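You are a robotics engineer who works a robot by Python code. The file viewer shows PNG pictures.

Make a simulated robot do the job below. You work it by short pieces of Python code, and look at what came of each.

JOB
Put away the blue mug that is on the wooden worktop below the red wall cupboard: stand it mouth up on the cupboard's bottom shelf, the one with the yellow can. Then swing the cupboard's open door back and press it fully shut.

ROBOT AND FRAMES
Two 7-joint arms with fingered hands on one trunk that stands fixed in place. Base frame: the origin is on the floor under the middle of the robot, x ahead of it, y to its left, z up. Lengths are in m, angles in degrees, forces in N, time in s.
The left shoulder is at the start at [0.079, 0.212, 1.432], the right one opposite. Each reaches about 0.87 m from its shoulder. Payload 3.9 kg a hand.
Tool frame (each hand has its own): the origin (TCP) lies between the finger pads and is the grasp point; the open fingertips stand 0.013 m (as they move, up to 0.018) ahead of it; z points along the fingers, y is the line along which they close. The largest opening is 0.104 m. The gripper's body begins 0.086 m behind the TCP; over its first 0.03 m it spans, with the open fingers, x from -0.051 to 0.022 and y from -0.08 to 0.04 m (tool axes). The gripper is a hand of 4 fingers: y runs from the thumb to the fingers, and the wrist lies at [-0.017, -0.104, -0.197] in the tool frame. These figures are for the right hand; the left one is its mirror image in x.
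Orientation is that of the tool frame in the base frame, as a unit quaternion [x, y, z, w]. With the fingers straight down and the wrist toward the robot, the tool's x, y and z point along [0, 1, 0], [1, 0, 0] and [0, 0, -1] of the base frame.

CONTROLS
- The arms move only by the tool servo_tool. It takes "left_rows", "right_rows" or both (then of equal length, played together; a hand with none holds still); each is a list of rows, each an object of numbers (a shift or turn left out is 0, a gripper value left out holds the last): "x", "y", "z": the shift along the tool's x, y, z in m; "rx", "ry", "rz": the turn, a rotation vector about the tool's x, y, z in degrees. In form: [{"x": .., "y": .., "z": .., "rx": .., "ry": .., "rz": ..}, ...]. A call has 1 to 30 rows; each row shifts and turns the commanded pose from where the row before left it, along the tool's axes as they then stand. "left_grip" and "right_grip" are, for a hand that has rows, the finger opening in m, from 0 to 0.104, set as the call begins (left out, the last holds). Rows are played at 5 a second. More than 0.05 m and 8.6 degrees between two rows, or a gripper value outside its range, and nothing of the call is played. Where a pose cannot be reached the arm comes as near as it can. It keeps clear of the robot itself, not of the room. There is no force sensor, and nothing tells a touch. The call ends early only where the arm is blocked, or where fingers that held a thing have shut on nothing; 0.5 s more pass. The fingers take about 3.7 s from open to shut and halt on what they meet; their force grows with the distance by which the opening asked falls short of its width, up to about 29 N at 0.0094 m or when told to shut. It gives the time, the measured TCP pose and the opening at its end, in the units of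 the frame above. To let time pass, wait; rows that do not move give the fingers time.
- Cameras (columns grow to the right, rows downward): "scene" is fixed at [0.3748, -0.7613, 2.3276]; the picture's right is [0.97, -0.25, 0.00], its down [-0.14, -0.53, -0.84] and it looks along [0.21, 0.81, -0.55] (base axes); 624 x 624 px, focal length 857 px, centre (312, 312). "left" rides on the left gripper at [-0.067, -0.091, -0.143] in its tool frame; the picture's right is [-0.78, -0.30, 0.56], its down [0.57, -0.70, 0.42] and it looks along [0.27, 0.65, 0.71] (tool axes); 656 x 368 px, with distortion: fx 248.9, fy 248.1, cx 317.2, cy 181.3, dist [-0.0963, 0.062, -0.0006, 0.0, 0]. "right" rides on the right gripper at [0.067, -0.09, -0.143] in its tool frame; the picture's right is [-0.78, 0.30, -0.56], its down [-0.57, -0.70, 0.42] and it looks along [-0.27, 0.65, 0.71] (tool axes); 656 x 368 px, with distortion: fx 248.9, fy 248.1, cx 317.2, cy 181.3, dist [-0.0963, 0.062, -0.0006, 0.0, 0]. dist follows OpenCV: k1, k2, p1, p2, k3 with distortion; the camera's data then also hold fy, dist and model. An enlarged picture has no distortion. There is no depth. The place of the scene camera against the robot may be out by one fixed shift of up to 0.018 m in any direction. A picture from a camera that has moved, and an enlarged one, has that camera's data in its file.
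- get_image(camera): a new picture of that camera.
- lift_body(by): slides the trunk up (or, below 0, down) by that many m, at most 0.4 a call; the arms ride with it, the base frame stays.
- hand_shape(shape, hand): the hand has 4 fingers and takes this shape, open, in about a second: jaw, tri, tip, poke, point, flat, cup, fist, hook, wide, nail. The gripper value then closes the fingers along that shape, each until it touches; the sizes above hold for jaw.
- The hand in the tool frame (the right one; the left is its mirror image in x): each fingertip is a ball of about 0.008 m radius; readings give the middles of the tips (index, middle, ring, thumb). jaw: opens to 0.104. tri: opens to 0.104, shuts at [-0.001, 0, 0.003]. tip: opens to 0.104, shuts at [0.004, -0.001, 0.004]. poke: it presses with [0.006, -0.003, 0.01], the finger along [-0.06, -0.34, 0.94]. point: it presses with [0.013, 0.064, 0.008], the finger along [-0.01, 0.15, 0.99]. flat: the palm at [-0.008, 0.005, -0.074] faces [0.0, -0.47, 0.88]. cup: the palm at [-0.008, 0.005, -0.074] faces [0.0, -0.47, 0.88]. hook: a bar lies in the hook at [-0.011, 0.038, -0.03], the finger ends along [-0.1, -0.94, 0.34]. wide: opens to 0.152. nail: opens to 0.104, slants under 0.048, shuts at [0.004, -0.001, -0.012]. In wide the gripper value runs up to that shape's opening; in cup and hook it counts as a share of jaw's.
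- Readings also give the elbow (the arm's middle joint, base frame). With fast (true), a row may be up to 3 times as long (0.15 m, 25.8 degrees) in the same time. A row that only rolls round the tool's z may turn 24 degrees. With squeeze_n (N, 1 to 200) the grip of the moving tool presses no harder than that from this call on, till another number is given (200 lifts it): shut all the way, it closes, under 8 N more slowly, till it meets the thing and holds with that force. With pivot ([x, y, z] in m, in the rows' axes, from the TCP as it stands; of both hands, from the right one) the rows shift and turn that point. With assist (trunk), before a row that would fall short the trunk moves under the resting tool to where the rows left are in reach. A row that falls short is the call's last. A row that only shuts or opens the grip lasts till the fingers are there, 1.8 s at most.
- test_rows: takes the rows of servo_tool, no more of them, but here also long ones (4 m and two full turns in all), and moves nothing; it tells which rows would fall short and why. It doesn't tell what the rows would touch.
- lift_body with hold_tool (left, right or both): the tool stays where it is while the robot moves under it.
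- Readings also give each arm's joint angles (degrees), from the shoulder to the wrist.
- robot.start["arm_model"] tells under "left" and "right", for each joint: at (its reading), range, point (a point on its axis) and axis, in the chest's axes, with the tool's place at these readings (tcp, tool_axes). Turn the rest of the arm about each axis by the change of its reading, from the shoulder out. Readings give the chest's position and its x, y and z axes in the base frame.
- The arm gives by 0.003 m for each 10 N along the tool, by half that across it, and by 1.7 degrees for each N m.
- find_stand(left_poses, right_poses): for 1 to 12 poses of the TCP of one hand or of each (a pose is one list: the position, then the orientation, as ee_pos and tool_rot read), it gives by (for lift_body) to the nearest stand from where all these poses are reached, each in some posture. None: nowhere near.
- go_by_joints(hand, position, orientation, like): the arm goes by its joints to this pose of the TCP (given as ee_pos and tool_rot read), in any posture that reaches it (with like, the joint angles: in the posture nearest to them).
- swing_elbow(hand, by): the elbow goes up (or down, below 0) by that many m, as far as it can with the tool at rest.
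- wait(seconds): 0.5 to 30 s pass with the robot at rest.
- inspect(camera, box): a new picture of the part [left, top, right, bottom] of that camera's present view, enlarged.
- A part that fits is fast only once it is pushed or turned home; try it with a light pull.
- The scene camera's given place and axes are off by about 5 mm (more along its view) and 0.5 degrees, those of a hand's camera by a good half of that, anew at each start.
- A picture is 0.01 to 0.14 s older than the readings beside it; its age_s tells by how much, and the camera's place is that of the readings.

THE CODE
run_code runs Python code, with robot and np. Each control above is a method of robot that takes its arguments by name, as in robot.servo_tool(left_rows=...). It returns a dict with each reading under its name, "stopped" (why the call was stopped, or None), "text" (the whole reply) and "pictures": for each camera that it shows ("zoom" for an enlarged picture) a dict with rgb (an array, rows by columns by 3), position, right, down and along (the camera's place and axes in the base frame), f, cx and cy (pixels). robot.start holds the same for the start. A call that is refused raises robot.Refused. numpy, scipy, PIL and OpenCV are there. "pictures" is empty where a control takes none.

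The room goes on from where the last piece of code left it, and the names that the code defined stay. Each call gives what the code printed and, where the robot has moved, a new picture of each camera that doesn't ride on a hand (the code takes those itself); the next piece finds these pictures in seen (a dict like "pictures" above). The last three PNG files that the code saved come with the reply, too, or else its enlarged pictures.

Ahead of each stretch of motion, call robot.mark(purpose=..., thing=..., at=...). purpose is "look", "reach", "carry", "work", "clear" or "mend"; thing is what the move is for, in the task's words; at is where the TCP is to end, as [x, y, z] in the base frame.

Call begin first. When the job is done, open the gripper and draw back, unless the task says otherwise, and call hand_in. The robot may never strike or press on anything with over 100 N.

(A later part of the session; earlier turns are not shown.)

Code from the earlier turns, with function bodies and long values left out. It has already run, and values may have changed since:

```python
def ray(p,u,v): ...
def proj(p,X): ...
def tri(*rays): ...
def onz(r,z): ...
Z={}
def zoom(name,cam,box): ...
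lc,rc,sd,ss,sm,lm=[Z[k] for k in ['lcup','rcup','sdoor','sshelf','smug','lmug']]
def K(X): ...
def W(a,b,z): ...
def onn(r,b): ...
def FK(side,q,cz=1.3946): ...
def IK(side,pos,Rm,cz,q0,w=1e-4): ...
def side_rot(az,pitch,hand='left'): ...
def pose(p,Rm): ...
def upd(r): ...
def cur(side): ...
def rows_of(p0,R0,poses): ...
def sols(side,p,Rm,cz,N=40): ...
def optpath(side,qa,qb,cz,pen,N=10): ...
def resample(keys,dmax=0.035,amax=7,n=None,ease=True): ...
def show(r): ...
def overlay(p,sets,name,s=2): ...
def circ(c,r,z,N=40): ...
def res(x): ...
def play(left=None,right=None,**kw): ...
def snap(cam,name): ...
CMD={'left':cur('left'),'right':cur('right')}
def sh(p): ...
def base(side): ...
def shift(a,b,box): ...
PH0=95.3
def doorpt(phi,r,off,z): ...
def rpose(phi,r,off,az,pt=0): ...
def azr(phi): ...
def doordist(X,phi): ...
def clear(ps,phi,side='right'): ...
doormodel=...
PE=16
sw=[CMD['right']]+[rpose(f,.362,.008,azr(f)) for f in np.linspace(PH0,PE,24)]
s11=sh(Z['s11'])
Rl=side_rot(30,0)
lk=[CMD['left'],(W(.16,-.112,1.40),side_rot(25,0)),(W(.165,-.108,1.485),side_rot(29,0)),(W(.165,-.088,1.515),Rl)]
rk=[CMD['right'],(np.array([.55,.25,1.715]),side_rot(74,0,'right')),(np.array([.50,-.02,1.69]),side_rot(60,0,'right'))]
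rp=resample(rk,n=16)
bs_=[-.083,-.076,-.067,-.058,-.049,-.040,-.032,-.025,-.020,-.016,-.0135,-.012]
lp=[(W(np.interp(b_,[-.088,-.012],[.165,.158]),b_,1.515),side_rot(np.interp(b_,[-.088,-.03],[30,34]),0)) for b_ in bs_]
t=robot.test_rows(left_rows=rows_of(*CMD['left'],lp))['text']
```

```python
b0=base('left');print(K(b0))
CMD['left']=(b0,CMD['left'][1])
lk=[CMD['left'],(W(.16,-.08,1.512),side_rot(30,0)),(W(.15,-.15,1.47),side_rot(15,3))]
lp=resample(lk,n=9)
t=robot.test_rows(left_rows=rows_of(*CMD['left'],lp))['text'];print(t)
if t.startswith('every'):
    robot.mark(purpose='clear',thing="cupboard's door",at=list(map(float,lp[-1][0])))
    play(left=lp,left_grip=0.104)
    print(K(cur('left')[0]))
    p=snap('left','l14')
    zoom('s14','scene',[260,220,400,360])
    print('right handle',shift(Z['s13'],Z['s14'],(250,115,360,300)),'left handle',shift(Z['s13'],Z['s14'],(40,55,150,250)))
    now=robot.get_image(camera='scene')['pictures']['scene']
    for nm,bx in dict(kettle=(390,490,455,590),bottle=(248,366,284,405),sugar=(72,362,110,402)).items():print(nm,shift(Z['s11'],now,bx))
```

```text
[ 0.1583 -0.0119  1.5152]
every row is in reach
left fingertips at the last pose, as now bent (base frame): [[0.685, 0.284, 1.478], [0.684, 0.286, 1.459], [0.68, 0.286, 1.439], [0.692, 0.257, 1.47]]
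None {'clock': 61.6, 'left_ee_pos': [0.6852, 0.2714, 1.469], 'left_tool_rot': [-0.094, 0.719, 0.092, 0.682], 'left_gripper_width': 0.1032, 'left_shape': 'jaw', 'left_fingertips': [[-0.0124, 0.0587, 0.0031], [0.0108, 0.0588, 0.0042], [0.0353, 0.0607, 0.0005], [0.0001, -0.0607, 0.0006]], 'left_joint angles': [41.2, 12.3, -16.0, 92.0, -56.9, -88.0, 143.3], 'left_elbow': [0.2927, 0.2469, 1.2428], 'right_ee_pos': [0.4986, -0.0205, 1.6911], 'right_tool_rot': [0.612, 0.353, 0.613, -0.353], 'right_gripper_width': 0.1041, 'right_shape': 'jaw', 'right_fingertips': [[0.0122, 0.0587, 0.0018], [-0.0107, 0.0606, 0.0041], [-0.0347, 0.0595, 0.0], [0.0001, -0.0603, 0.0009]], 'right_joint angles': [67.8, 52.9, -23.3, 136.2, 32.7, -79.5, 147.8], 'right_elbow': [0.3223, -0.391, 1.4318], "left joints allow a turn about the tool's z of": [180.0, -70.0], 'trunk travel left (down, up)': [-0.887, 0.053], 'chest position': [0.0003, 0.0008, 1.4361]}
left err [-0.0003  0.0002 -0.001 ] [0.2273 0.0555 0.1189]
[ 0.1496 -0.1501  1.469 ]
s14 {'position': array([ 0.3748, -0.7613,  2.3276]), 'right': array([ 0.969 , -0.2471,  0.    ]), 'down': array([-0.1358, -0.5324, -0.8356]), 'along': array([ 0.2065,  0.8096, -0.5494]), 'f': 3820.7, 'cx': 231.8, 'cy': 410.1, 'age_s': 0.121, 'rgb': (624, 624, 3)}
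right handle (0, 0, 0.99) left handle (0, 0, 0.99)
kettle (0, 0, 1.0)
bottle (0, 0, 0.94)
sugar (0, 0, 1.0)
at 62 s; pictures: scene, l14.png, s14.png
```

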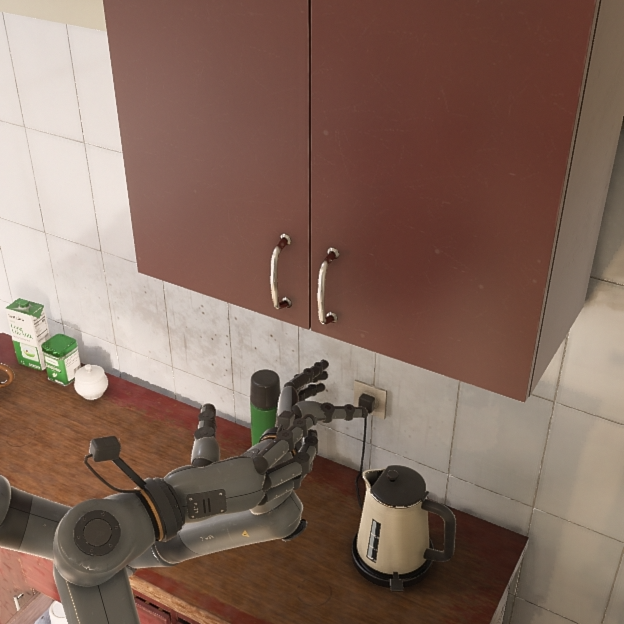

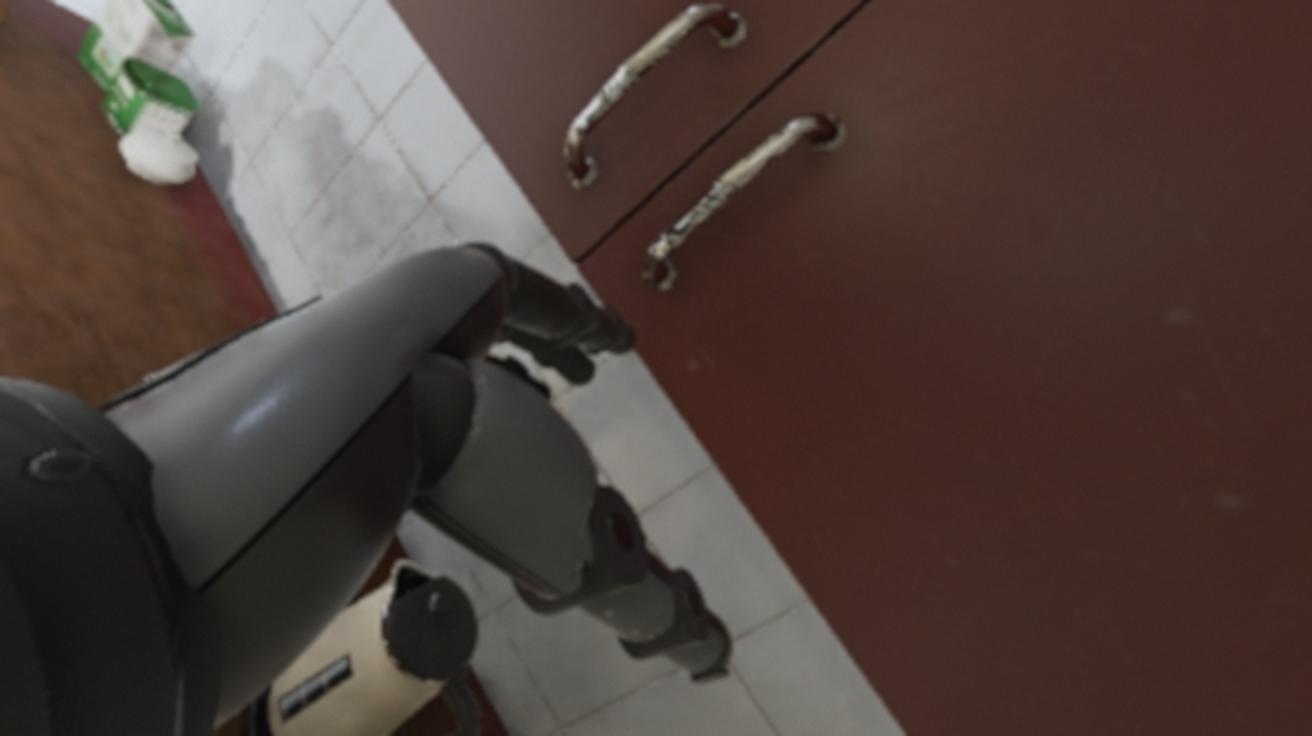

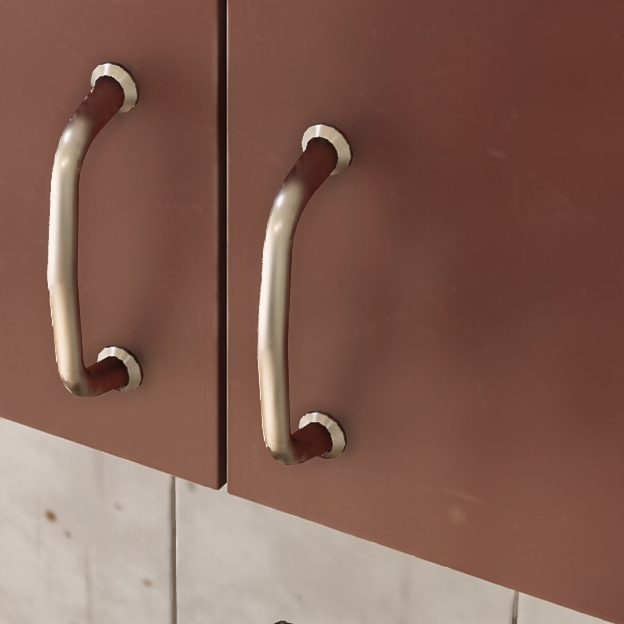

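Request:
hand_in()

```text
Handed in.
```

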